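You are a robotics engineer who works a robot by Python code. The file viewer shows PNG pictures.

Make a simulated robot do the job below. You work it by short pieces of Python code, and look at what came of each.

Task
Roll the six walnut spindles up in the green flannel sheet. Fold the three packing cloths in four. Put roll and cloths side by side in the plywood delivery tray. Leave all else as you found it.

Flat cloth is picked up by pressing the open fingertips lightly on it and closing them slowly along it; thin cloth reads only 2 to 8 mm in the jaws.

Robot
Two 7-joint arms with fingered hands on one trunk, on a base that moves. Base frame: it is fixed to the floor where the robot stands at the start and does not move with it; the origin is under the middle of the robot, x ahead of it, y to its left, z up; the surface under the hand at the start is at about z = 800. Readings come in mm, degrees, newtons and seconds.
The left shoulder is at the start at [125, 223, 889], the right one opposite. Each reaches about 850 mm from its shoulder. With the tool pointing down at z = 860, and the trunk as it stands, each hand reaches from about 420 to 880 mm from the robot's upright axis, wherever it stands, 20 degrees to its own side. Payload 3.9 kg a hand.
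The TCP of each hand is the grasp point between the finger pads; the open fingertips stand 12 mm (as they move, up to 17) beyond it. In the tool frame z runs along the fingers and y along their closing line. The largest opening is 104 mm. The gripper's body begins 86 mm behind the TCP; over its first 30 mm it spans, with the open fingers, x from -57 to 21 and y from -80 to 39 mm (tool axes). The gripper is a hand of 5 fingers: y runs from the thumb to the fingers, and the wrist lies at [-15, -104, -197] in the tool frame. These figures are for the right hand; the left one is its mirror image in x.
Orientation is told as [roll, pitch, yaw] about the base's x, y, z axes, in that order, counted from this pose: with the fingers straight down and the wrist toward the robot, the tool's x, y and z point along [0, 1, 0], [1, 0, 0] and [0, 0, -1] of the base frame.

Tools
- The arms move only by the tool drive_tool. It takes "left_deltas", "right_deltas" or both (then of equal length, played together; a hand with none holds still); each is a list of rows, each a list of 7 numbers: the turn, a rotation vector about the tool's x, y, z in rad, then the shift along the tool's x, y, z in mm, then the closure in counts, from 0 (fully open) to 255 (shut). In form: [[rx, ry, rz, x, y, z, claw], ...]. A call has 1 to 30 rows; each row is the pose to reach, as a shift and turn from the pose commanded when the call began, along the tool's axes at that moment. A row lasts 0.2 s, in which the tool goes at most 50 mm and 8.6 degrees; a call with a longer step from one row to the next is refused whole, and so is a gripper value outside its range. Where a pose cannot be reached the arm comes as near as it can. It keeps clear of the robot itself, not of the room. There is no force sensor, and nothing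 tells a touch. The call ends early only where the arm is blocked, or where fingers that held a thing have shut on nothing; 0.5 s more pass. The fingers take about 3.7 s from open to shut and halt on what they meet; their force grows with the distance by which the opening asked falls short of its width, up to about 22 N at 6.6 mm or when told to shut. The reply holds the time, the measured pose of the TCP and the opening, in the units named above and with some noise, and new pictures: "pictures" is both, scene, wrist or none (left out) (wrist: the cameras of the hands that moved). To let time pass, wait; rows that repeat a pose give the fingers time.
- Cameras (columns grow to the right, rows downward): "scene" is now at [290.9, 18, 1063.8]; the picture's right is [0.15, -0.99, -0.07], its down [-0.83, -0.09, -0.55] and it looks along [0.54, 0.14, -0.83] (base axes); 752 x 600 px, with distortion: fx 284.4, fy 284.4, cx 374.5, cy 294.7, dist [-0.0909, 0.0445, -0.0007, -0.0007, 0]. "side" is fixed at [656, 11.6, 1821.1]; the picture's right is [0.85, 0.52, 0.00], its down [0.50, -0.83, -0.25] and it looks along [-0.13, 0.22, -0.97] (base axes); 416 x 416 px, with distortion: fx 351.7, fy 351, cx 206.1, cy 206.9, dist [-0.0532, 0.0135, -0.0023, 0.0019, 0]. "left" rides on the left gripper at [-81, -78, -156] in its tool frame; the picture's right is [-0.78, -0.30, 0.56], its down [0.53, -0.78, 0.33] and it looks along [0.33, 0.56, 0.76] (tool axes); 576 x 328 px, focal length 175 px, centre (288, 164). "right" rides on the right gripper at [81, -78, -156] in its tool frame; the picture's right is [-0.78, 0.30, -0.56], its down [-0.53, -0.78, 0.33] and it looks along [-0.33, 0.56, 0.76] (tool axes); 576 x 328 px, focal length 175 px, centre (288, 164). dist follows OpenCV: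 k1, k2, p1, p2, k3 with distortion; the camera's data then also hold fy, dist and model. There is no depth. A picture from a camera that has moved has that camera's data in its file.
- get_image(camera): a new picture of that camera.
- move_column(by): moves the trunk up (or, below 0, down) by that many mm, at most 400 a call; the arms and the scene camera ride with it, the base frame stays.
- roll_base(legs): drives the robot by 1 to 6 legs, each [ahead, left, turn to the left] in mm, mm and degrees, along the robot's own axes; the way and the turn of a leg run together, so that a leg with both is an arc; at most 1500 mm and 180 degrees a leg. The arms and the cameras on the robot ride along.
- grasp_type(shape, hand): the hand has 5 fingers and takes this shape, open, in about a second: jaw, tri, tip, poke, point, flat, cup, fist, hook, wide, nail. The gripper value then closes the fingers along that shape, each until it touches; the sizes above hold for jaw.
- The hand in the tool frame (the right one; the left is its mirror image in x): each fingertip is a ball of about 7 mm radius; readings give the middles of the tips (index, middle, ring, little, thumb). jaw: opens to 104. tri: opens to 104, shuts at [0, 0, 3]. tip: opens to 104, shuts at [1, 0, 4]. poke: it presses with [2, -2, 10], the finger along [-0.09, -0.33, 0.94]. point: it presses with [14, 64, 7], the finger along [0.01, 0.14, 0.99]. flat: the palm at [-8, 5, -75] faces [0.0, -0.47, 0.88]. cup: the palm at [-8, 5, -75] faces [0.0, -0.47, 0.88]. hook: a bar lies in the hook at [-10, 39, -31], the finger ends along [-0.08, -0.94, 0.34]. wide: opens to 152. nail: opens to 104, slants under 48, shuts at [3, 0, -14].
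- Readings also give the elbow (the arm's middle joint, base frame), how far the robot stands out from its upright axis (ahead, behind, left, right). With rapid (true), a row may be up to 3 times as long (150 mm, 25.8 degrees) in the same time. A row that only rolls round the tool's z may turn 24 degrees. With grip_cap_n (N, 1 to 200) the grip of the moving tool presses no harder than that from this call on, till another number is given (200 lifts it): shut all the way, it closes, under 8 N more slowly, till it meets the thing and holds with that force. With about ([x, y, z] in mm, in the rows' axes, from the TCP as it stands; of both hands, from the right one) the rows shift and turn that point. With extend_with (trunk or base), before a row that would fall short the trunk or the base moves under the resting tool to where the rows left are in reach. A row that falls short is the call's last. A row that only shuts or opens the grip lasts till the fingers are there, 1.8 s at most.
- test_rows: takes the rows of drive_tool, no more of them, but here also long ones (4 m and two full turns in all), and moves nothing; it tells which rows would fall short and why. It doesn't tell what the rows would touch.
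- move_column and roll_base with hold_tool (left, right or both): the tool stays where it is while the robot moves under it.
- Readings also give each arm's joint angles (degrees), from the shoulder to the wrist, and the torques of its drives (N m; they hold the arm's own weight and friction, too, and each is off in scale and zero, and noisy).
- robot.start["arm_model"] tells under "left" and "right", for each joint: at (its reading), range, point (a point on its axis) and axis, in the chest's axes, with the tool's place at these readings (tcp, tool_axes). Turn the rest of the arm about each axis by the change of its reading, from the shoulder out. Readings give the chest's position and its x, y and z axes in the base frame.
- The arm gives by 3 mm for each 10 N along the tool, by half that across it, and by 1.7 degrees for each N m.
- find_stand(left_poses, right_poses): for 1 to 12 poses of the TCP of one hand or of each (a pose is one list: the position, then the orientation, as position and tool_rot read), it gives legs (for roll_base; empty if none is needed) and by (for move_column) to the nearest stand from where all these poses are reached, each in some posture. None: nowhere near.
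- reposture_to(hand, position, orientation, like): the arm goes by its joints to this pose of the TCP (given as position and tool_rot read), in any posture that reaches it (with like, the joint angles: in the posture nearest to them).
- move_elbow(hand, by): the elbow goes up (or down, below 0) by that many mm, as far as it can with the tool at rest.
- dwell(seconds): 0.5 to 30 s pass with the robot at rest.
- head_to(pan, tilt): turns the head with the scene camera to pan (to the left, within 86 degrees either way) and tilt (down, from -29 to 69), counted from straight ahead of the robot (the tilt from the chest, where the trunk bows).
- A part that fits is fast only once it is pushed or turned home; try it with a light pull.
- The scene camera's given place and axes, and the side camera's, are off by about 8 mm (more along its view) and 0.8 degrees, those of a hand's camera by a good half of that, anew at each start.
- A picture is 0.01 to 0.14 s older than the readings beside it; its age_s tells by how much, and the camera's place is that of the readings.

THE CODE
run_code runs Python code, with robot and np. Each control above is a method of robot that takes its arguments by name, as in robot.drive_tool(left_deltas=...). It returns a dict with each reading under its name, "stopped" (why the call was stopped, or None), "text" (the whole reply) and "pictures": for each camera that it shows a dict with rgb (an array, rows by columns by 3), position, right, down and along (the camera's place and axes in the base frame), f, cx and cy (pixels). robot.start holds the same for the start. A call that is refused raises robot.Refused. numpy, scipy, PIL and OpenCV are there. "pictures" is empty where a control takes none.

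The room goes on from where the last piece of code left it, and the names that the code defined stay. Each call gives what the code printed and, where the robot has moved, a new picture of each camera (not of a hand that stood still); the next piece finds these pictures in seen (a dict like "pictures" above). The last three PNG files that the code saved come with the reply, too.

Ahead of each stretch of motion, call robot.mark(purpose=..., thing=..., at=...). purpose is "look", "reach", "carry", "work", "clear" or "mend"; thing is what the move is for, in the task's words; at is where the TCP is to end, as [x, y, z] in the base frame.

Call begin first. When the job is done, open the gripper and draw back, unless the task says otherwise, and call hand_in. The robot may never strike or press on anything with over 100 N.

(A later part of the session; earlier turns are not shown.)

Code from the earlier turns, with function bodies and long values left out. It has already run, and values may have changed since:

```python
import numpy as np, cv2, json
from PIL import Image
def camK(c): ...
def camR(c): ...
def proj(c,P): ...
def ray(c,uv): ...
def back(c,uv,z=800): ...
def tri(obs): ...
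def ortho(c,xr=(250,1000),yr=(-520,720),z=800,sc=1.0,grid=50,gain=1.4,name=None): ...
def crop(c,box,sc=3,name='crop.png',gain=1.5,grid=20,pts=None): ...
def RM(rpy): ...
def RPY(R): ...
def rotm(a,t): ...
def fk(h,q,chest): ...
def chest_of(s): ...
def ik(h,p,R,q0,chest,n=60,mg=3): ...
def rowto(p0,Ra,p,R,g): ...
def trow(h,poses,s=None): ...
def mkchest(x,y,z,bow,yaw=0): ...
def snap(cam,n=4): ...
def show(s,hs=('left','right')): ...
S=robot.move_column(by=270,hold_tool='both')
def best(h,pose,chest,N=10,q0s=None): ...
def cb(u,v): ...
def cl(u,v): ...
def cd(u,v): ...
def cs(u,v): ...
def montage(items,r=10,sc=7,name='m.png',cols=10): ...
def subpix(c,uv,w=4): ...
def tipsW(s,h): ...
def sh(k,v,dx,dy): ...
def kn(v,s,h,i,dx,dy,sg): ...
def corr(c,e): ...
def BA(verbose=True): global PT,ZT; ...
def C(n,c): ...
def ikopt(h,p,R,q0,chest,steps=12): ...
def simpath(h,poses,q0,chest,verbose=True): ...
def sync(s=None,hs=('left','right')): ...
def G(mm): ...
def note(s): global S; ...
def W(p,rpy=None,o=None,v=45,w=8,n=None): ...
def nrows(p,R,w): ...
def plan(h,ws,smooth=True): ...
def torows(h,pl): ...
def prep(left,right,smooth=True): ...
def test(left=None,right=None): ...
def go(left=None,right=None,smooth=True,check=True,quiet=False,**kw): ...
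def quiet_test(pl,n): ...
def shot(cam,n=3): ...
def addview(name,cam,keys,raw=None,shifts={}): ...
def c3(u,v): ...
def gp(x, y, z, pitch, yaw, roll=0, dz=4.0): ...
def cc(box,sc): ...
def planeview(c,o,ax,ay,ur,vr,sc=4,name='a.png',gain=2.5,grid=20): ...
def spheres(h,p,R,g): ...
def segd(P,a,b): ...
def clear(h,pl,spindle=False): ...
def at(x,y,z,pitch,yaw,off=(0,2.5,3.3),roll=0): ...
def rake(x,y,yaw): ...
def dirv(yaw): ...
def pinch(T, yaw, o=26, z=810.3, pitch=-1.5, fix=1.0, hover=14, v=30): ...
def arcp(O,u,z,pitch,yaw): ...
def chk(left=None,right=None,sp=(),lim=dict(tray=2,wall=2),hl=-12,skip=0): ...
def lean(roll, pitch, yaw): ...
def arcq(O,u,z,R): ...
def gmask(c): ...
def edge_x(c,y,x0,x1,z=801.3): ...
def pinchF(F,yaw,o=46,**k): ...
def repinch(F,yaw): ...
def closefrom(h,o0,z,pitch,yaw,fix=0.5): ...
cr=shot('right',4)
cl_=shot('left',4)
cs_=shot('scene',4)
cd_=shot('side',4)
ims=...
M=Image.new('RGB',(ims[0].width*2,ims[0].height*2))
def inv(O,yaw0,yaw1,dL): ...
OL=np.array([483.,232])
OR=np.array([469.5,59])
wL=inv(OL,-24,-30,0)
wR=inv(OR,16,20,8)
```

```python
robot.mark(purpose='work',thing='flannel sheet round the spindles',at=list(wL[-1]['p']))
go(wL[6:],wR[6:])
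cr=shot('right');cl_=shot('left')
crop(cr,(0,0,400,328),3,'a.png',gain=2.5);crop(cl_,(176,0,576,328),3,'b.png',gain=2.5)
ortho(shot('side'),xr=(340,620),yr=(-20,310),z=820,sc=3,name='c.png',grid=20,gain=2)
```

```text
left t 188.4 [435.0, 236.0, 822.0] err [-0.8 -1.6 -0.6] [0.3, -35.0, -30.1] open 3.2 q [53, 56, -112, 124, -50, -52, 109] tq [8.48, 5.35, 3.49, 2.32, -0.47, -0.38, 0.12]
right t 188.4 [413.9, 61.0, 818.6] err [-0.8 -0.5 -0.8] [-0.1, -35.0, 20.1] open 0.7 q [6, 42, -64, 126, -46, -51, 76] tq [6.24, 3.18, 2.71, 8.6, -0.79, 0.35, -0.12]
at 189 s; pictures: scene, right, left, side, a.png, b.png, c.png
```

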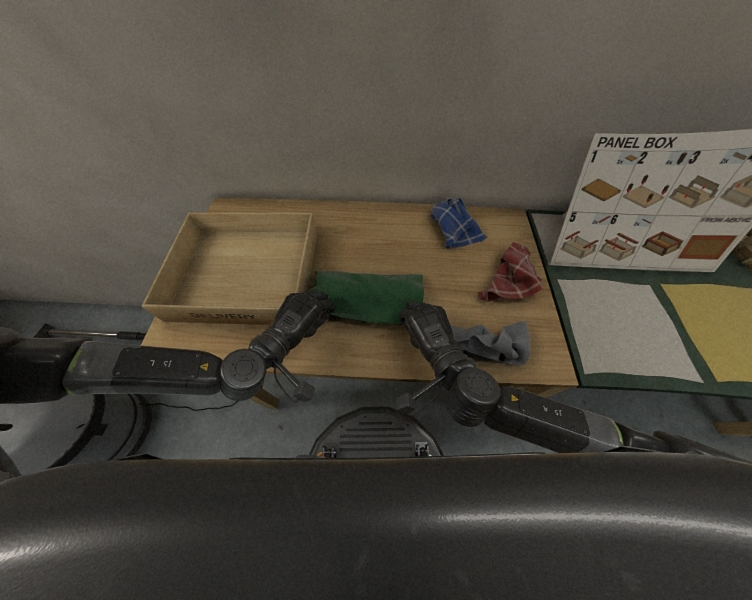

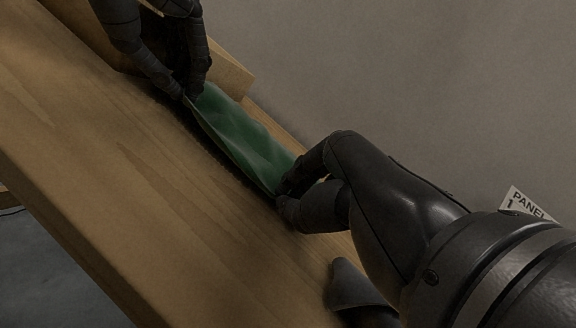

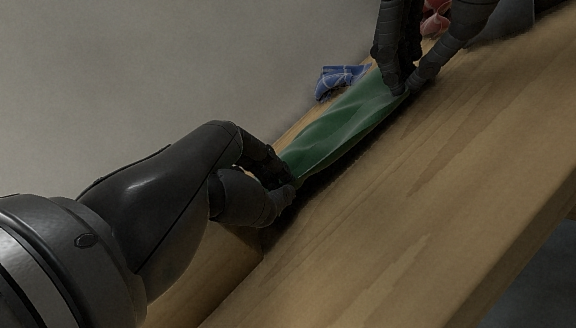

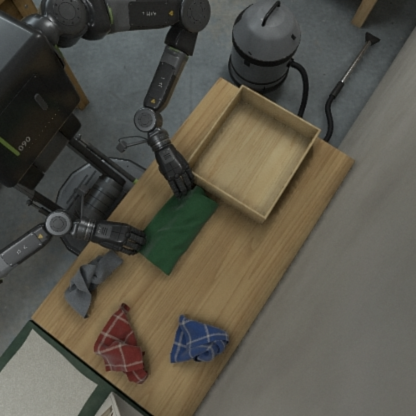

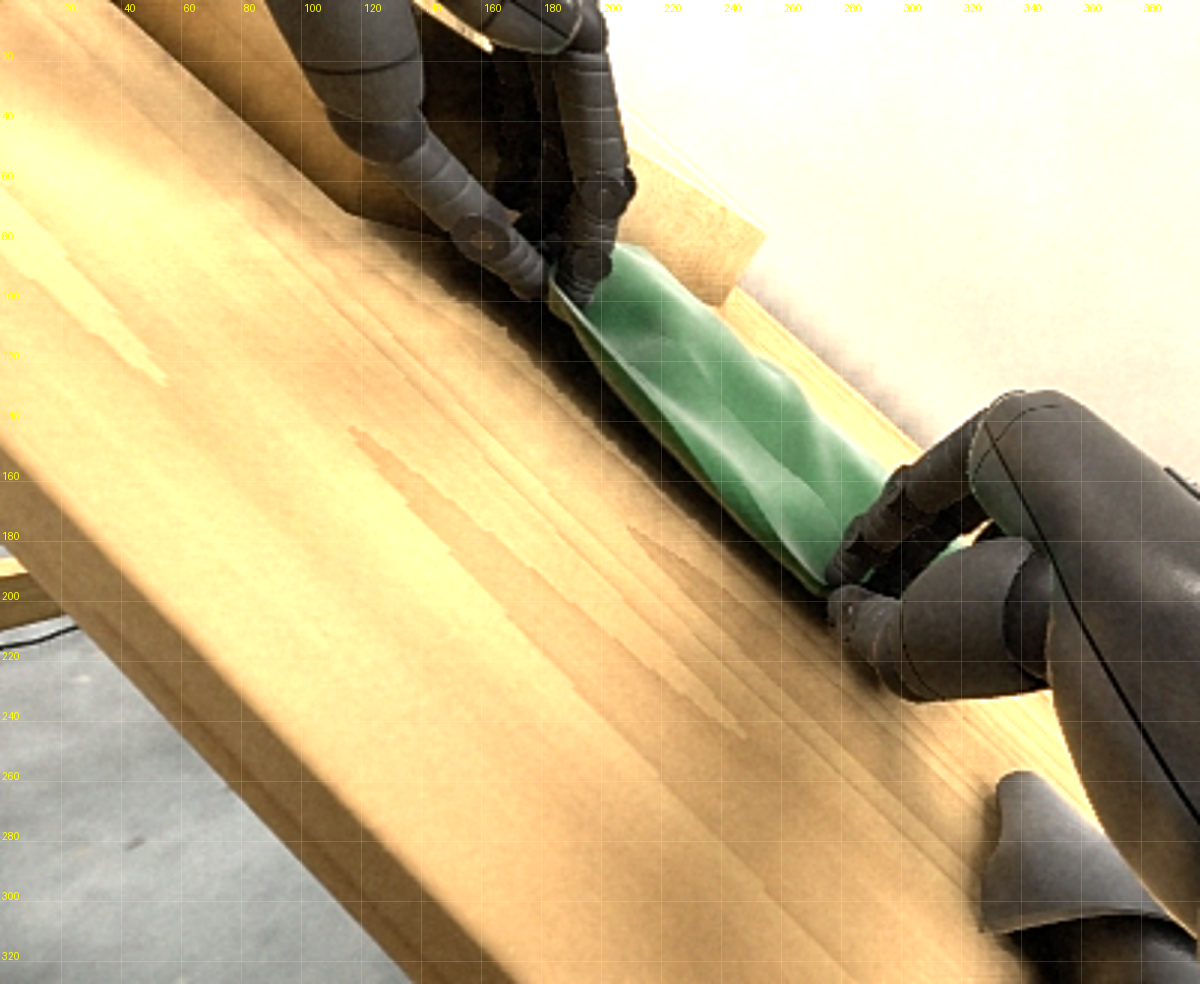

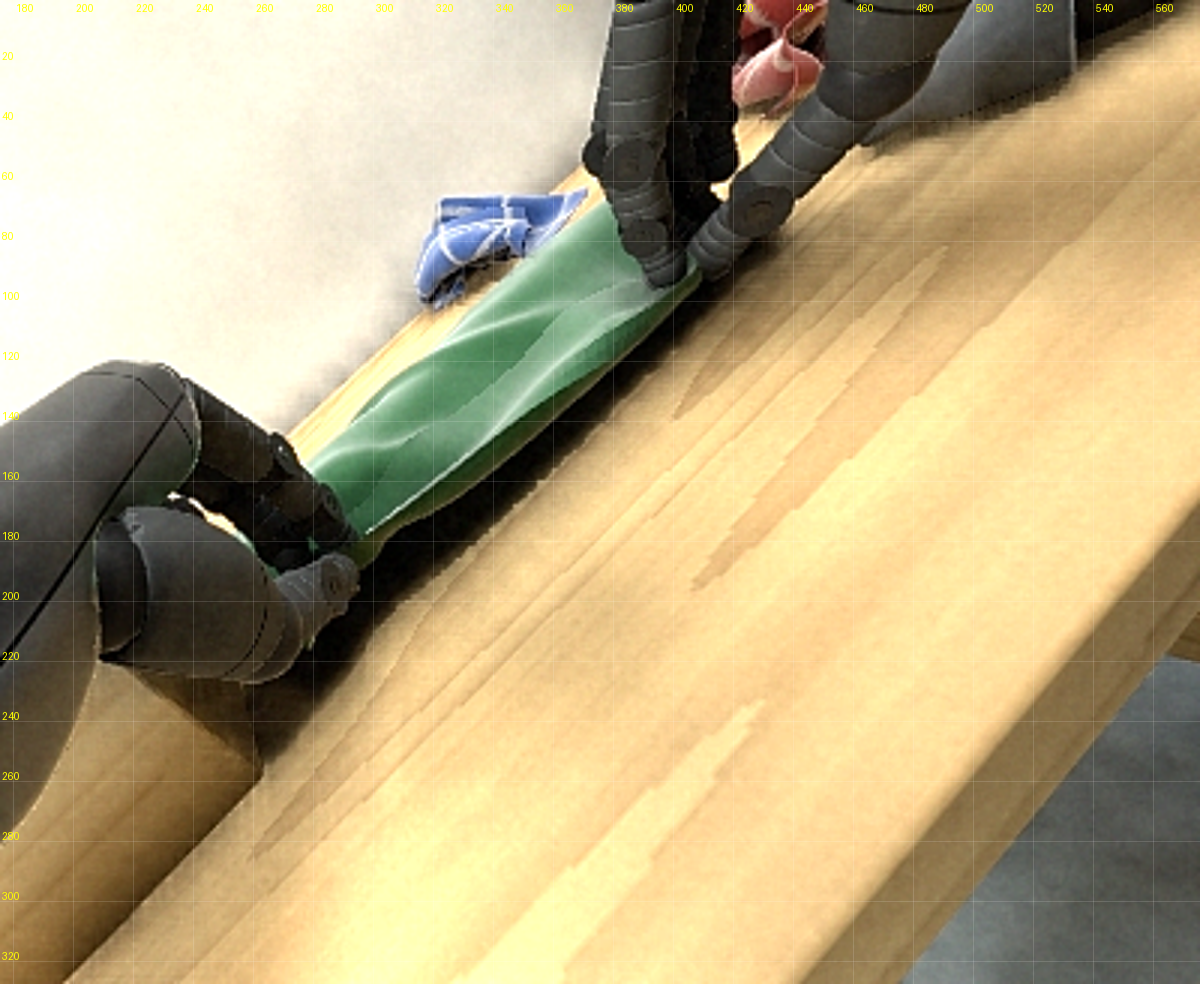

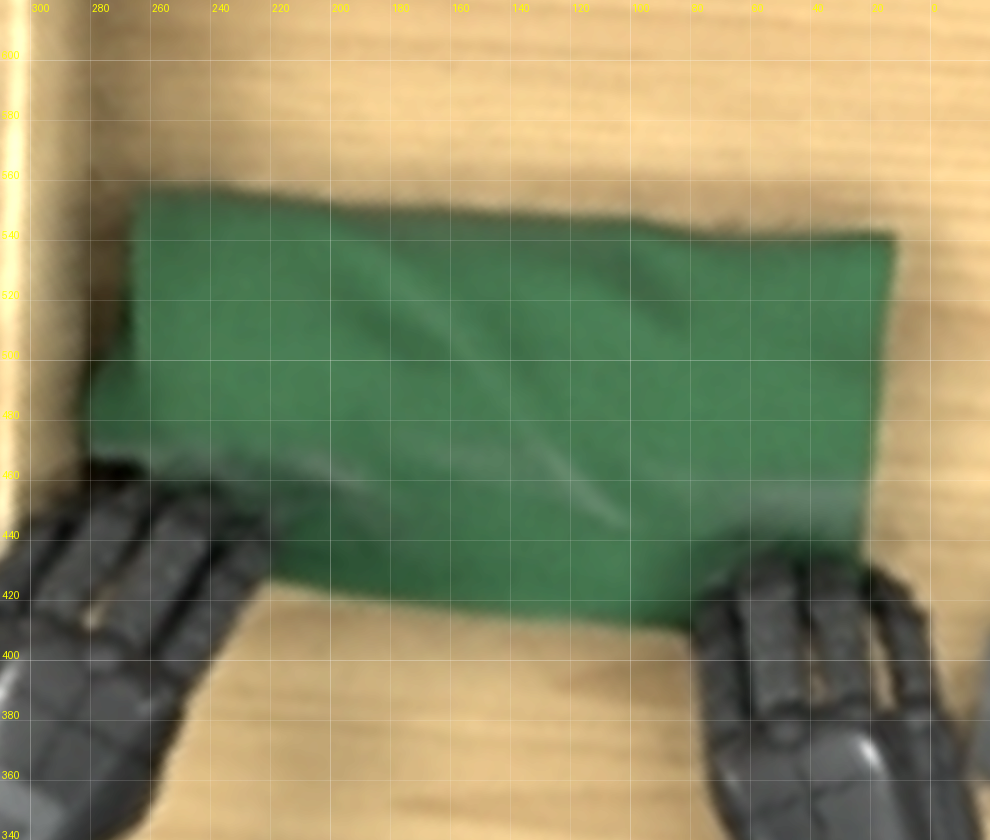

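```python
def fing(p,rpy,o): 
    R=RM(rpy);return W(np.array(p,float)-R@np.array([0,o/2+7.5,4]),rpy,o=o)
def fw(p,rpy,o,n): return dict(fing(p,rpy,o),n=n)
wsL=[fw([438,233,820],[0,-30,-30],12,2),fw([408,235,813],[0,-18,-30],24,4),fw([388,236,815],[0,-10,-30],30,2),W([385,225,860],[0,0,-25],o=45,n=3),W([490,152,895],[0,-3,-6],o=95,n=9)]
wsR=[fw([417,62,818],[0,-30,20],12,2),fw([390,64,813],[0,-18,20],24,4),fw([372,65,815],[0,-10,20],30,2),W([372,30,870],[0,2,25],o=45,n=3),W([400,-50,915],[0,0,35],o=45,n=5)]
if chk(wsL,wsR):
    robot.mark(purpose='clear',thing='flannel sheet',at=list(wsL[-1]['p']))
    go(wsL,wsR)
    cr=shot('right');cl_=shot('left')
    crop(cr,(0,0,400,328),3,'a.png',gain=2.2);crop(cl_,(176,0,576,328),3,'b.png',gain=2.2)
    ortho(shot('side'),xr=(340,620),yr=(-20,310),z=820,sc=3,name='c.png',grid=20,gain=2)
```

```text
left {'tray': (3.3, 2), 'wall': (260.7, 20), 'table': (-5.8, 6)}
right {'tray': (209.1, 8), 'wall': (338.2, 20), 'table': (-5.8, 6)}
hands 46 
20 rows: every row is in reach
left t 194.3 [489.5, 152.1, 892.8] err [-0.5  0.1 -2.2] [0.0, -3.2, -5.8] open 96.3 q [80, 26, -101, 119, 33, -83, 95] tq [14.58, 0.54, 6.44, 1.08, -0.95, 0.11, 0.06]
right t 194.3 [399.8, -49.6, 914.1] err [-0.2  0.4 -0.9] [-0.1, -0.1, 34.7] open 45.2 q [30, 64, -44, 141, 47, -68, 32] tq [11.63, 4.96, 4.81, 3.67, -0.47, 0.72, 0.02]
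at 194 s; pictures: scene, right, left, side, a.png, b.png, c.png
```

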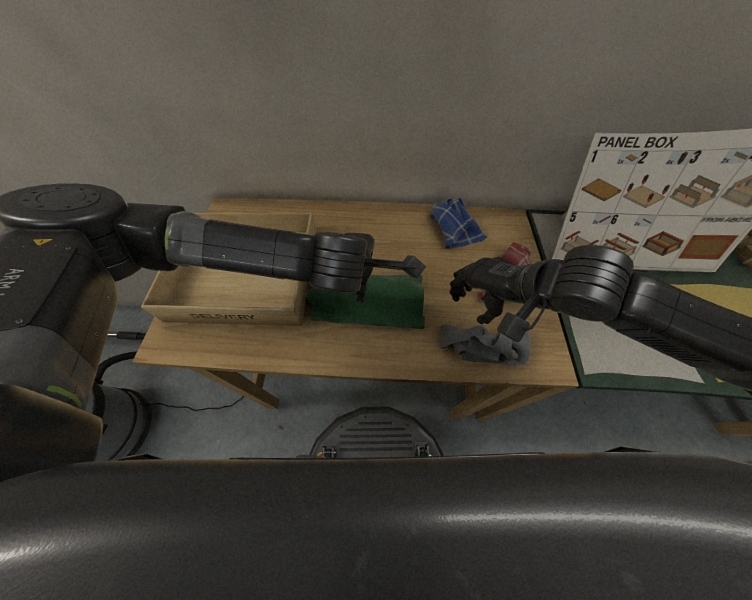

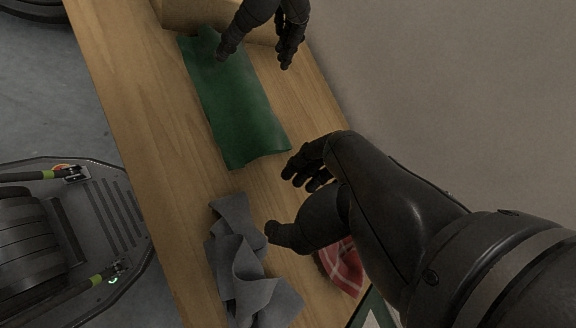

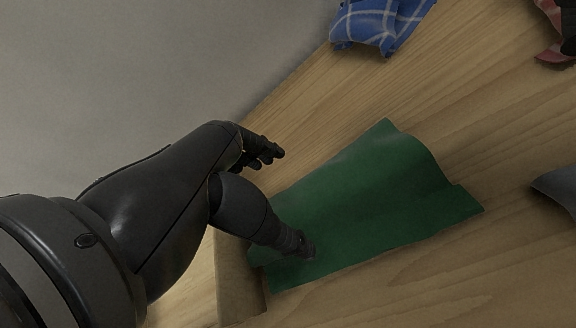

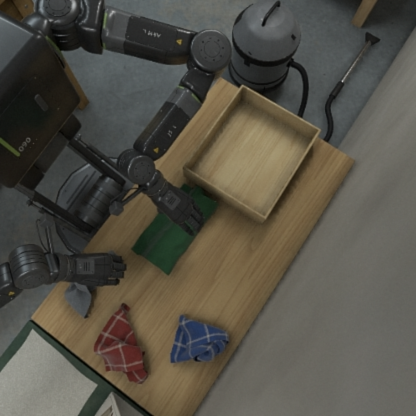

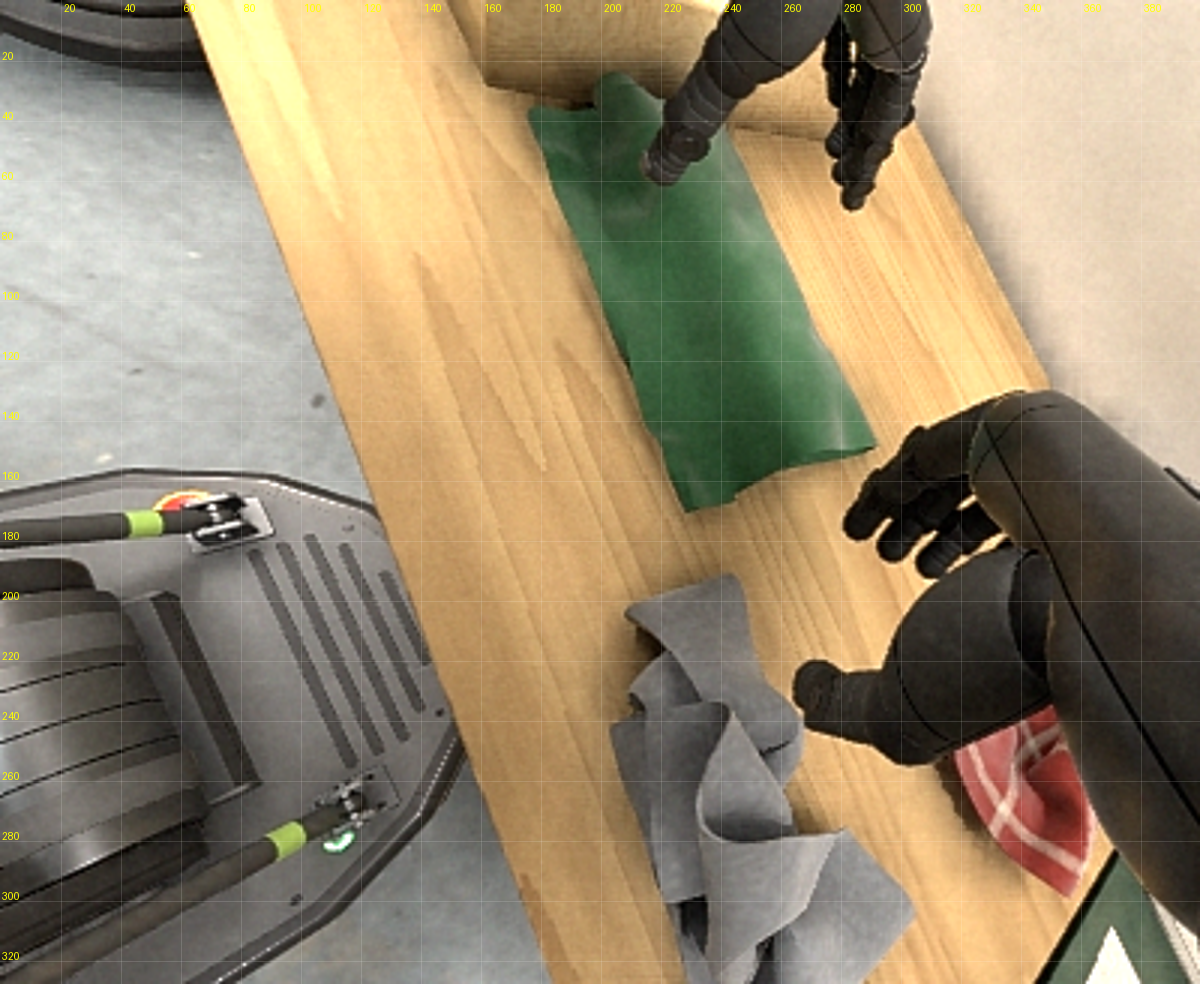

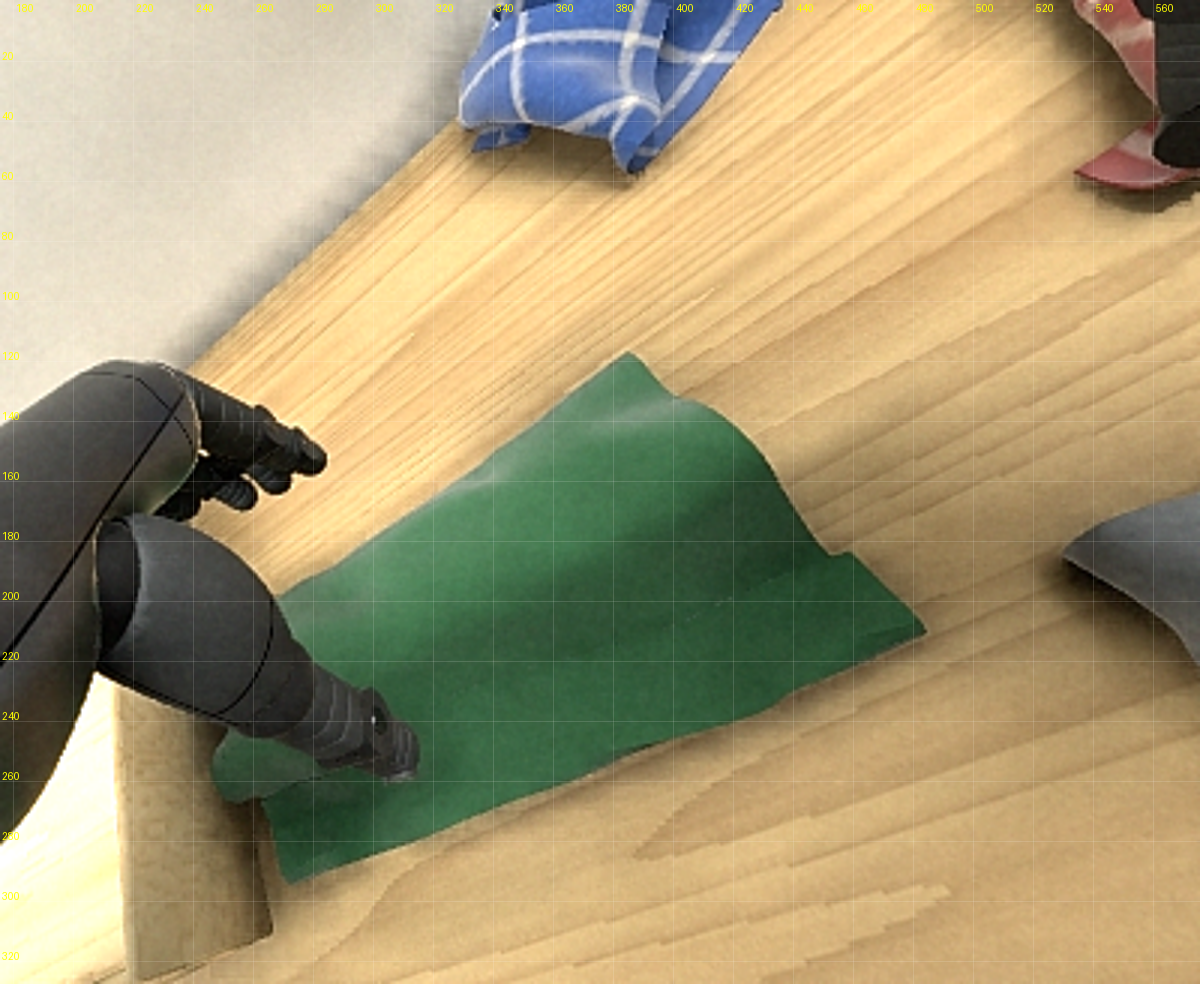

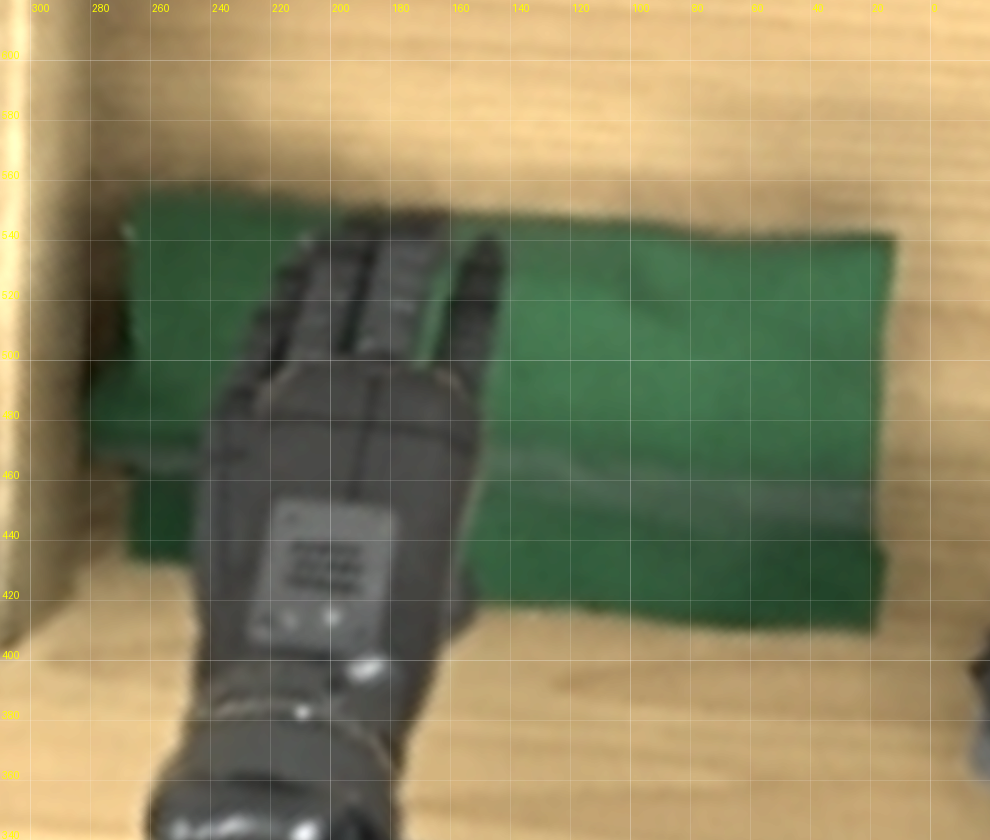

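```python
_chk=chk
def chk(left=None,right=None,sp=(),lim=None,hl=-12,skip=0):
    return _chk(left,right,sp,lim or dict(tray=2,wall=2,table=-2.6),hl,skip)
sync()
ws=[W([507,143,850],[0,-1,-4],o=103.7,v=20),W([507,143,815.5],[0,-1,-4],o=103.7,v=12)]
if chk(ws):
    robot.mark(purpose='reach',thing='roll of spindles',at=[507,143,815.5])
    go(ws)
    go([W(None,o=85,n=3),W(None,o=0,n=1)],grip_cap_n=10)
    print(S['left_fingertips'])
    cr=shot('right');cl_=shot('left')
    crop(cr,(100,0,400,228),4,'a.png',gain=2.2);crop(cl_,(176,0,576,328),3,'b.png',gain=2.2)
```

```text
left {'tray': (91.3, 6), 'wall': (240.3, 3), 'table': (3.8, 6)}
hands 46 
6 rows: every row is in reach
left t 195.9 [506.8, 142.9, 815.5] err [-0.2 -0.1  0. ] [0.0, -0.9, -4.1] open 100.1 q [73, 22, -104, 107, 27, -76, 96] tq [15.12, -0.57, 6.29, 1.33, -0.9, -0.03, 0.07]
left t 201.0 [505.6, 142.6, 818.2] err [-1.4 -0.4  2.7] [0.0, -0.6, -4.2] open 63.5 q [73, 22, -104, 107, 28, -76, 95] tq [13.65, 0.47, 4.91, 0.16, -0.66, 0.06, 0.02]
[[-6.2, 27.6, 4.4], [10.8, 26.2, 4.5], [27.9, 23.4, 0.7], [43.0, 24.3, -11.6], [-0.7, -55.7, 1.5]]
at 201 s; pictures: scene, left, side, a.png, b.png
```

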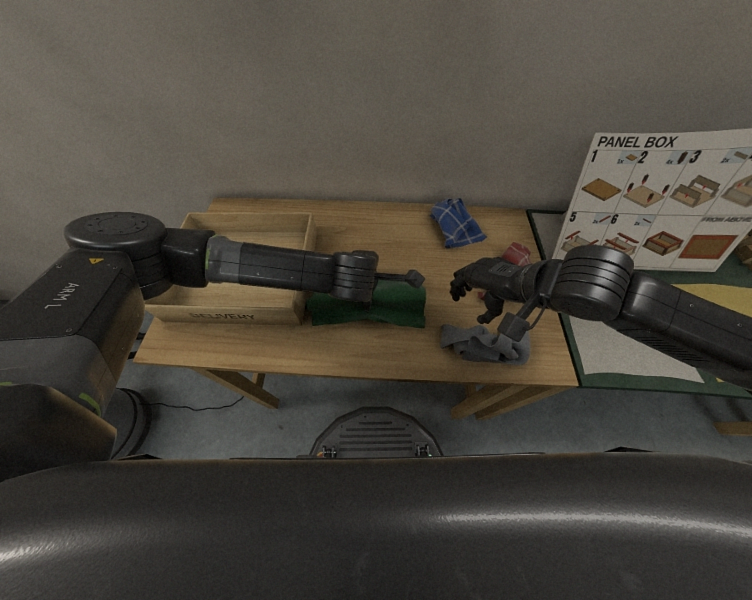

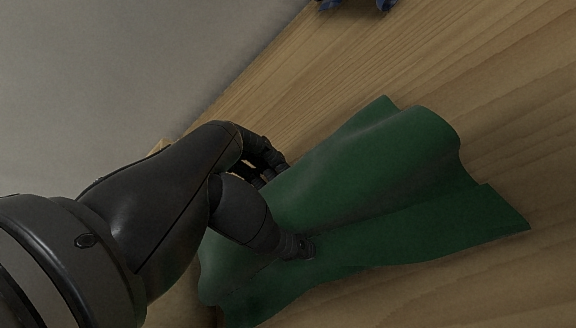

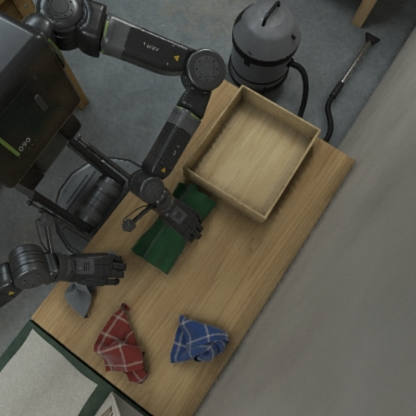

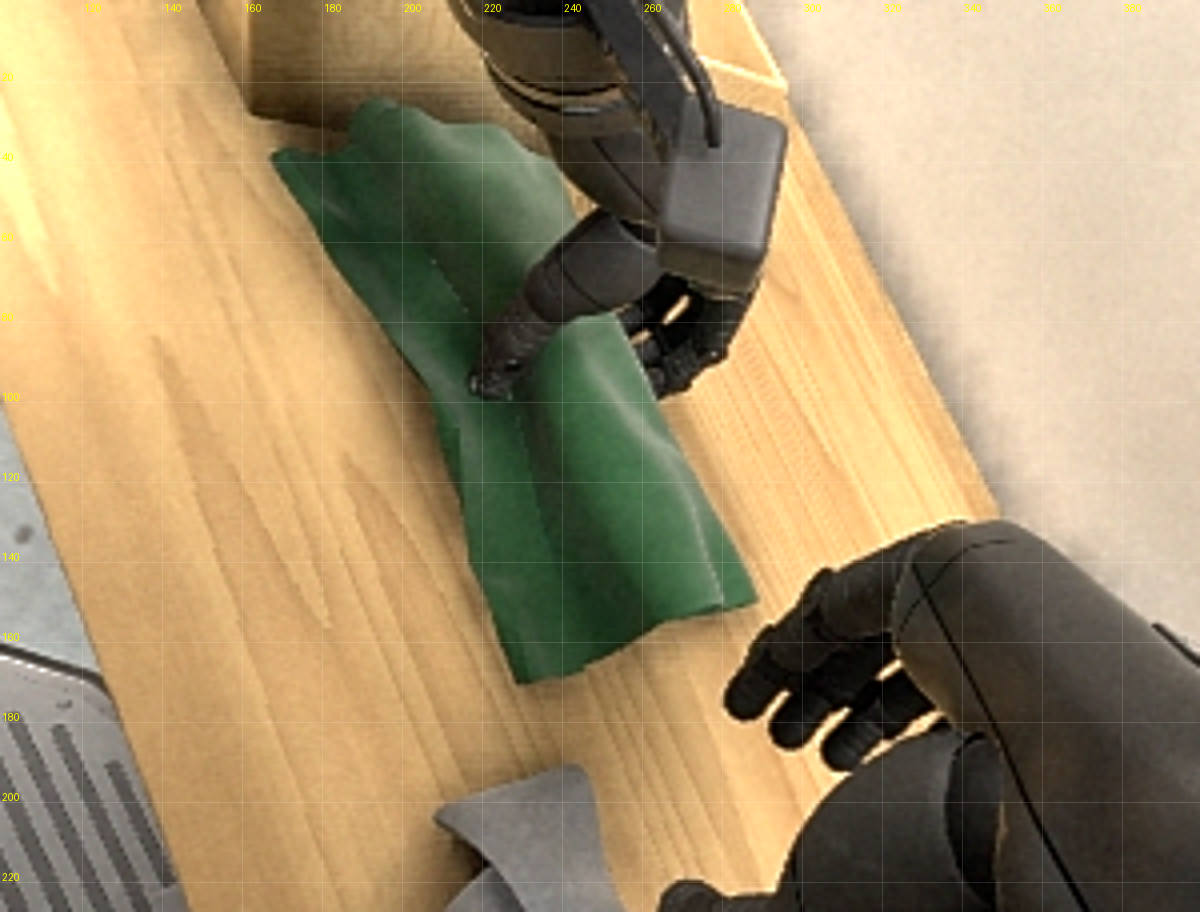

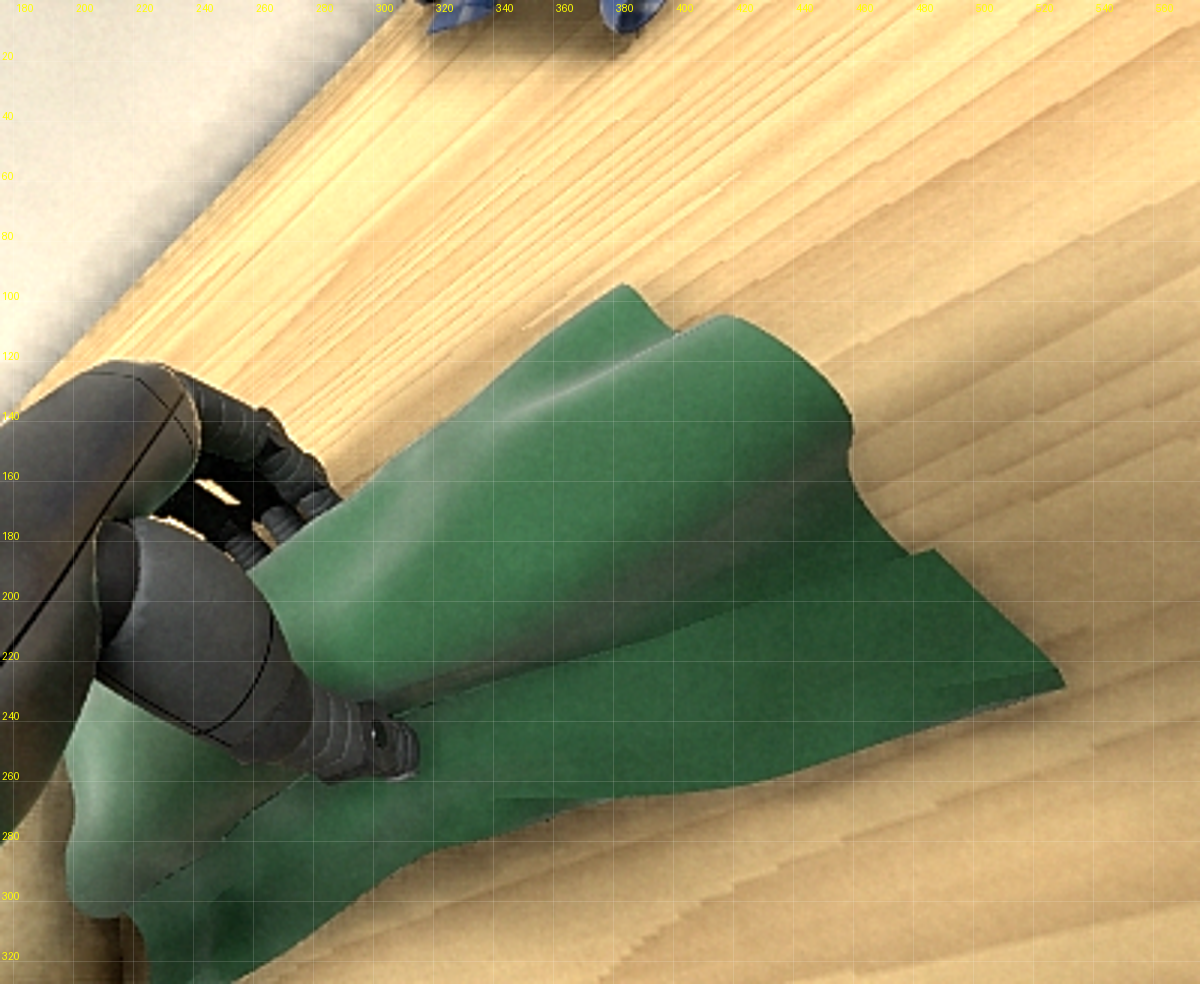

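```python
ws=[W([505,141,832],v=7),W([520,136,870],v=18),W([560,132,905],v=25)]
if chk(ws):
    robot.mark(purpose='work',thing='roll of spindles (tuck its tail under)',at=[560,132,905])
    go(ws)
    print(S['left_fingertips'])
    cr=shot('right');cl_=shot('left')
    crop(cr,(150,0,450,228),4,'a.png',gain=2.2);crop(cl_,(176,0,576,328),3,'b.png',gain=2.2)
    crop(shot('scene'),(280,180,460,330),6,'c.png',gain=2.5)
```

```text
left {'tray': (92.4, 1), 'wall': (220.6, 9), 'table': (6.7, 1)}
hands 45 
9 rows: every row is in reach
STOPPED stopped in row 7 (left hand): the held thing left the tool; the commanded pose is now the measured one
t: 202.9
left_position: [527.6, 135.0, 877.0]
left_tool_rot: [0.0, -0.8, -4.1]
left_opening: 16.4
left_shape: jaw
left_fingertips: [[-5.6, 10.9, 4.6], [11.4, 13.3, 4.8], [26.9, 15.3, 0.6], [42.5, 8.7, -11.7], [0.1, -22.9, 2.2]]
left_joint angles: [79.0, 22.0, -99.3, 108.0, 36.2, -78.9, 91.2]
left_joint torques: [16.41, -0.57, 6.92, 0.45, -0.74, 0.14, 0.01]
left_elbow: [392.0, 455.0, 1128.0]
right_position: [400.0, -49.8, 914.0]
right_tool_rot: [-0.1, -0.1, 34.7]
right_opening: 45.2
right_shape: jaw
right_fingertips: [[6.2, 28.8, 3.6], [-11.5, 29.7, 3.5], [-28.4, 29.6, -0.1], [-42.6, 32.5, -11.8], [0.1, -30.9, 3.7]]
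right_joint angles: [30.1, 63.9, -44.0, 141.1, 46.9, -68.1, 32.2]
right_joint torques: [10.58, 6.02, 4.74, 3.13, -0.45, 0.8, -0.06]
right_elbow: [178.0, -383.0, 1068.0]
left joints allow a turn about the tool's z of: [60.0, -100.0]
trunk travel left (down, up): [-313.0, 79.0]
robot x, y, heading: [73.7, 125.0, -0.0]
stands out: [510.0, 360.0, 390.0, 580.0]
chest position: [50.0, 126.2, 1198.4]
chest axes: [[0.9997, 0.0016, -0.0246], [-0.0015, 1.0, 0.0012], [0.0246, -0.0011, 0.9997]]
head pan, tilt: [0.0, 58.0]
stopped in row 7 (left hand): the held thing left the tool; the commanded pose is now the measured one
[[-5.6, 10.9, 4.6], [11.4, 13.3, 4.8], [26.9, 15.3, 0.6], [42.5, 8.7, -11.7], [0.1, -22.9, 2.2]]
at 203 s; pictures: scene, left, side, a.png, b.png, c.png
```

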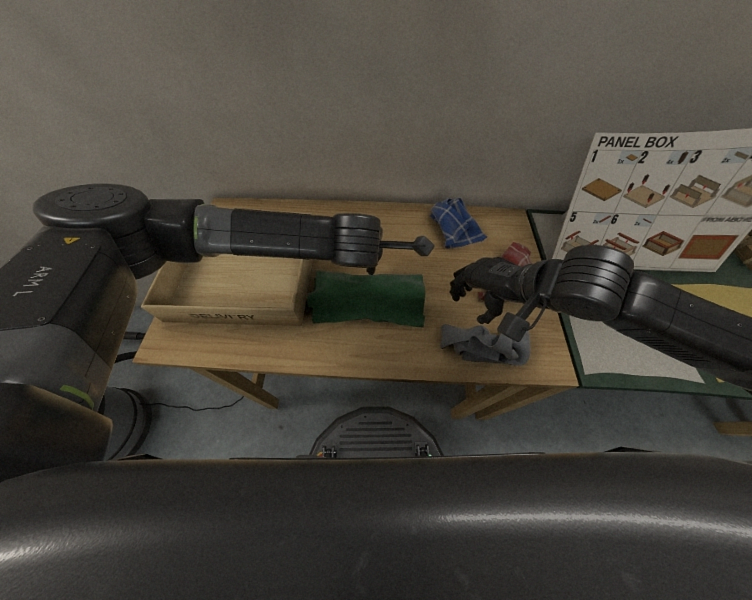

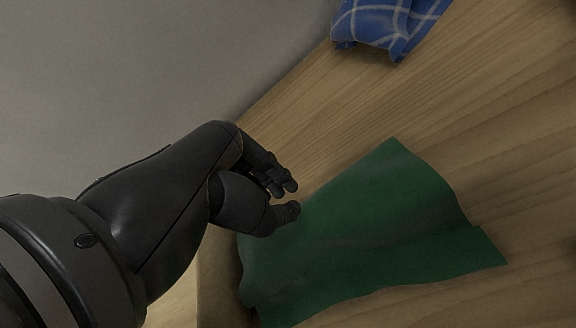

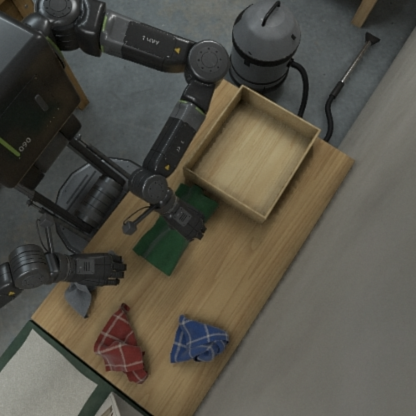

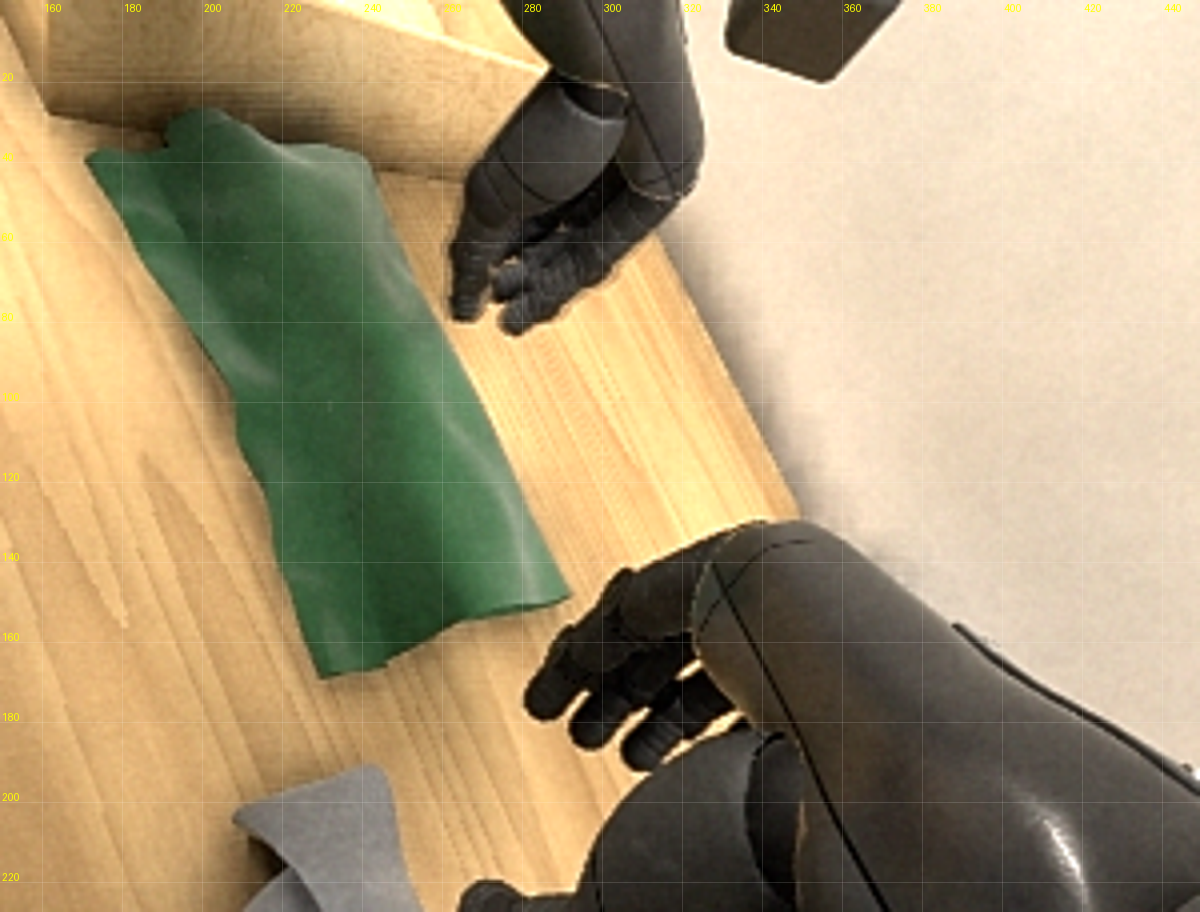

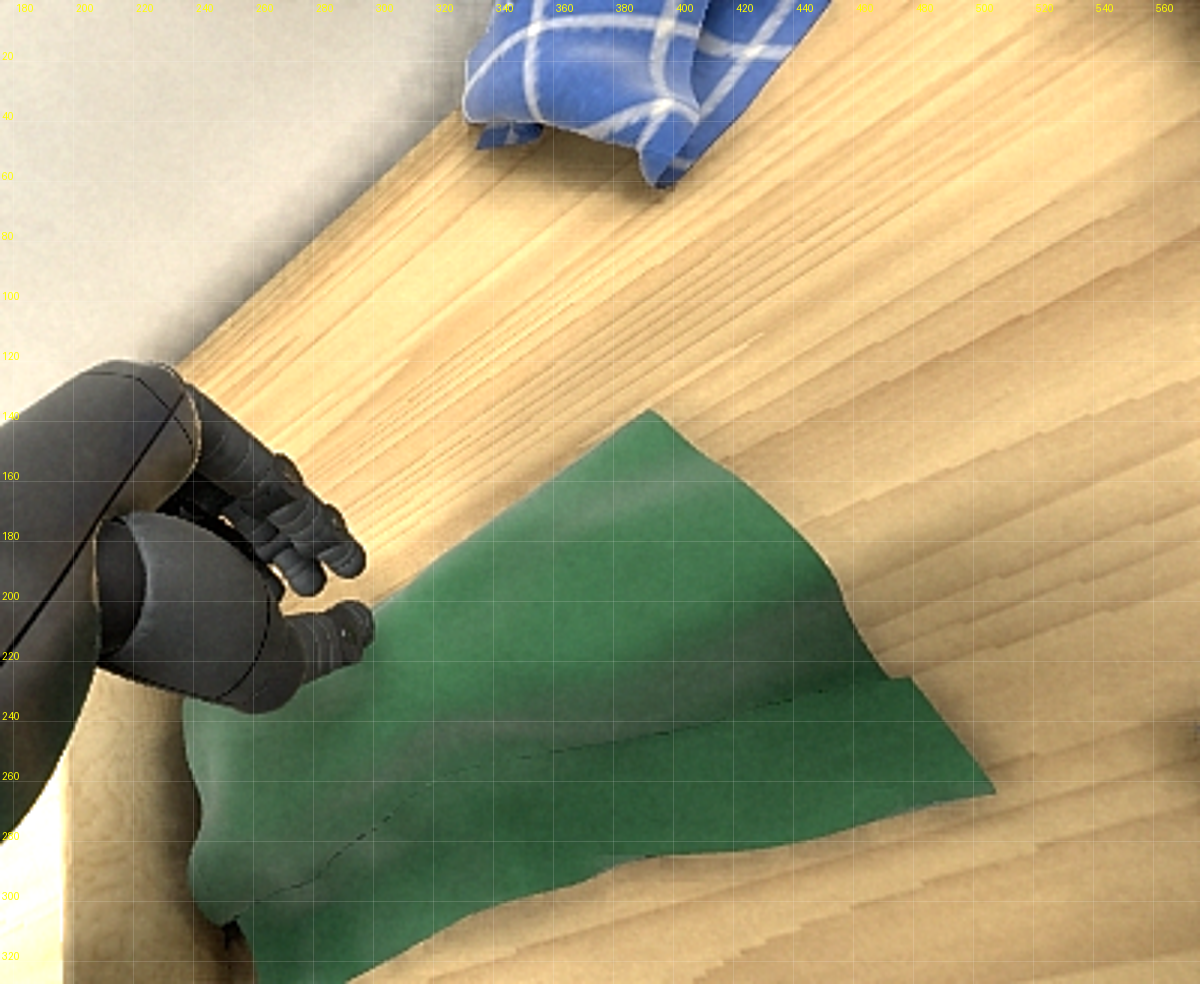

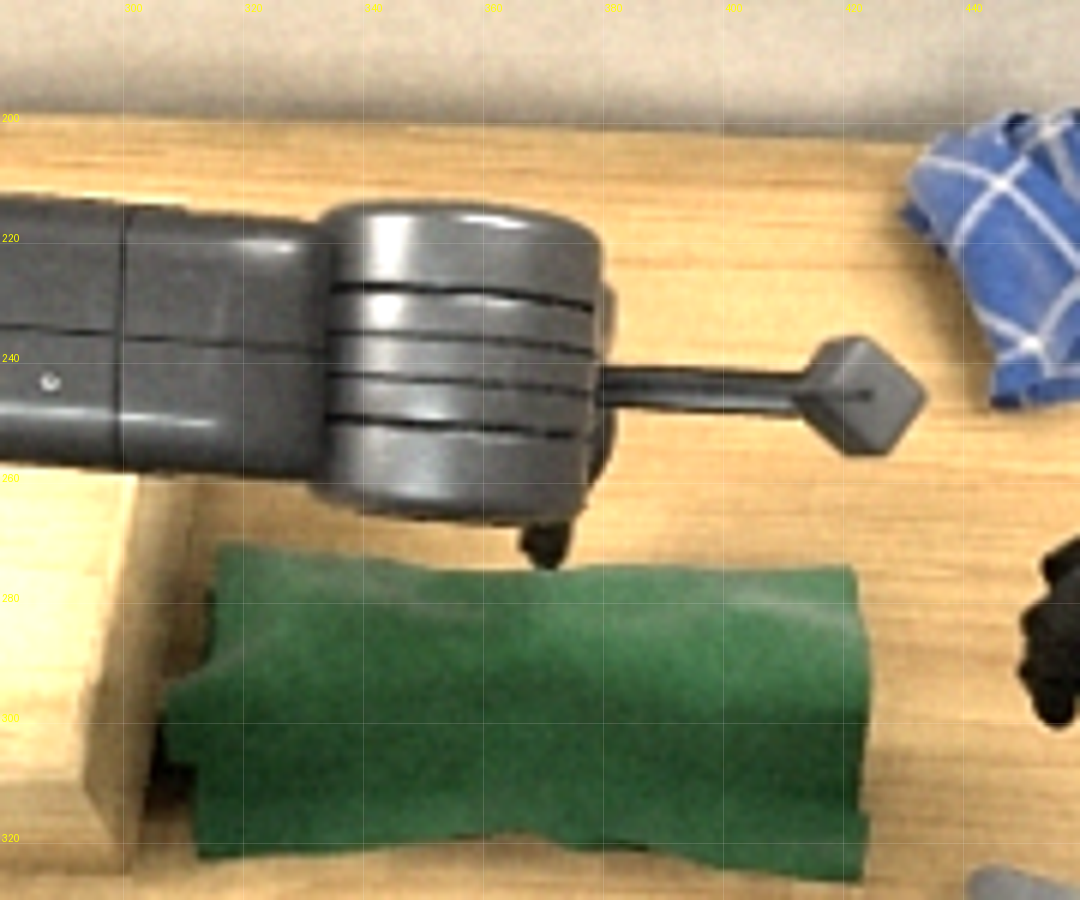

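```python
cr=shot('right',6);cl_=shot('left',6);cs_=shot('scene',6);cd_=shot('side',6)
def enh(I,lo=20,hi=150):
    a=np.asarray(I).astype(float);return Image.fromarray(np.clip((a-lo)*255/(hi-lo),0,255).astype(np.uint8))
ims=[ortho(c,xr=(390,590),yr=(0,300),z=z,sc=2.4,name=None,grid=20,gain=2.5) for c,z in((cr,806),(cl_,806),(cs_,806),(cd_,815))]
def grid2(ims,name='a.png',cols=2):
    w=max(I.width for I in ims);h=max(I.height for I in ims)
    M=Image.new('RGB',(w*cols,h*((len(ims)+cols-1)//cols)))
    for i,I in enumerate(ims):M.paste(I,(w*(i%cols),h*(i//cols)))
    M.save(name)
grid2(ims)
grid2([crop(cr,(150,10,310,190),4.5,None,gain=3),crop(cl_,(230,120,520,328),3,None,gain=3)],'b.png')
```

```text
at 203 s; pictures: a.png, b.png
```

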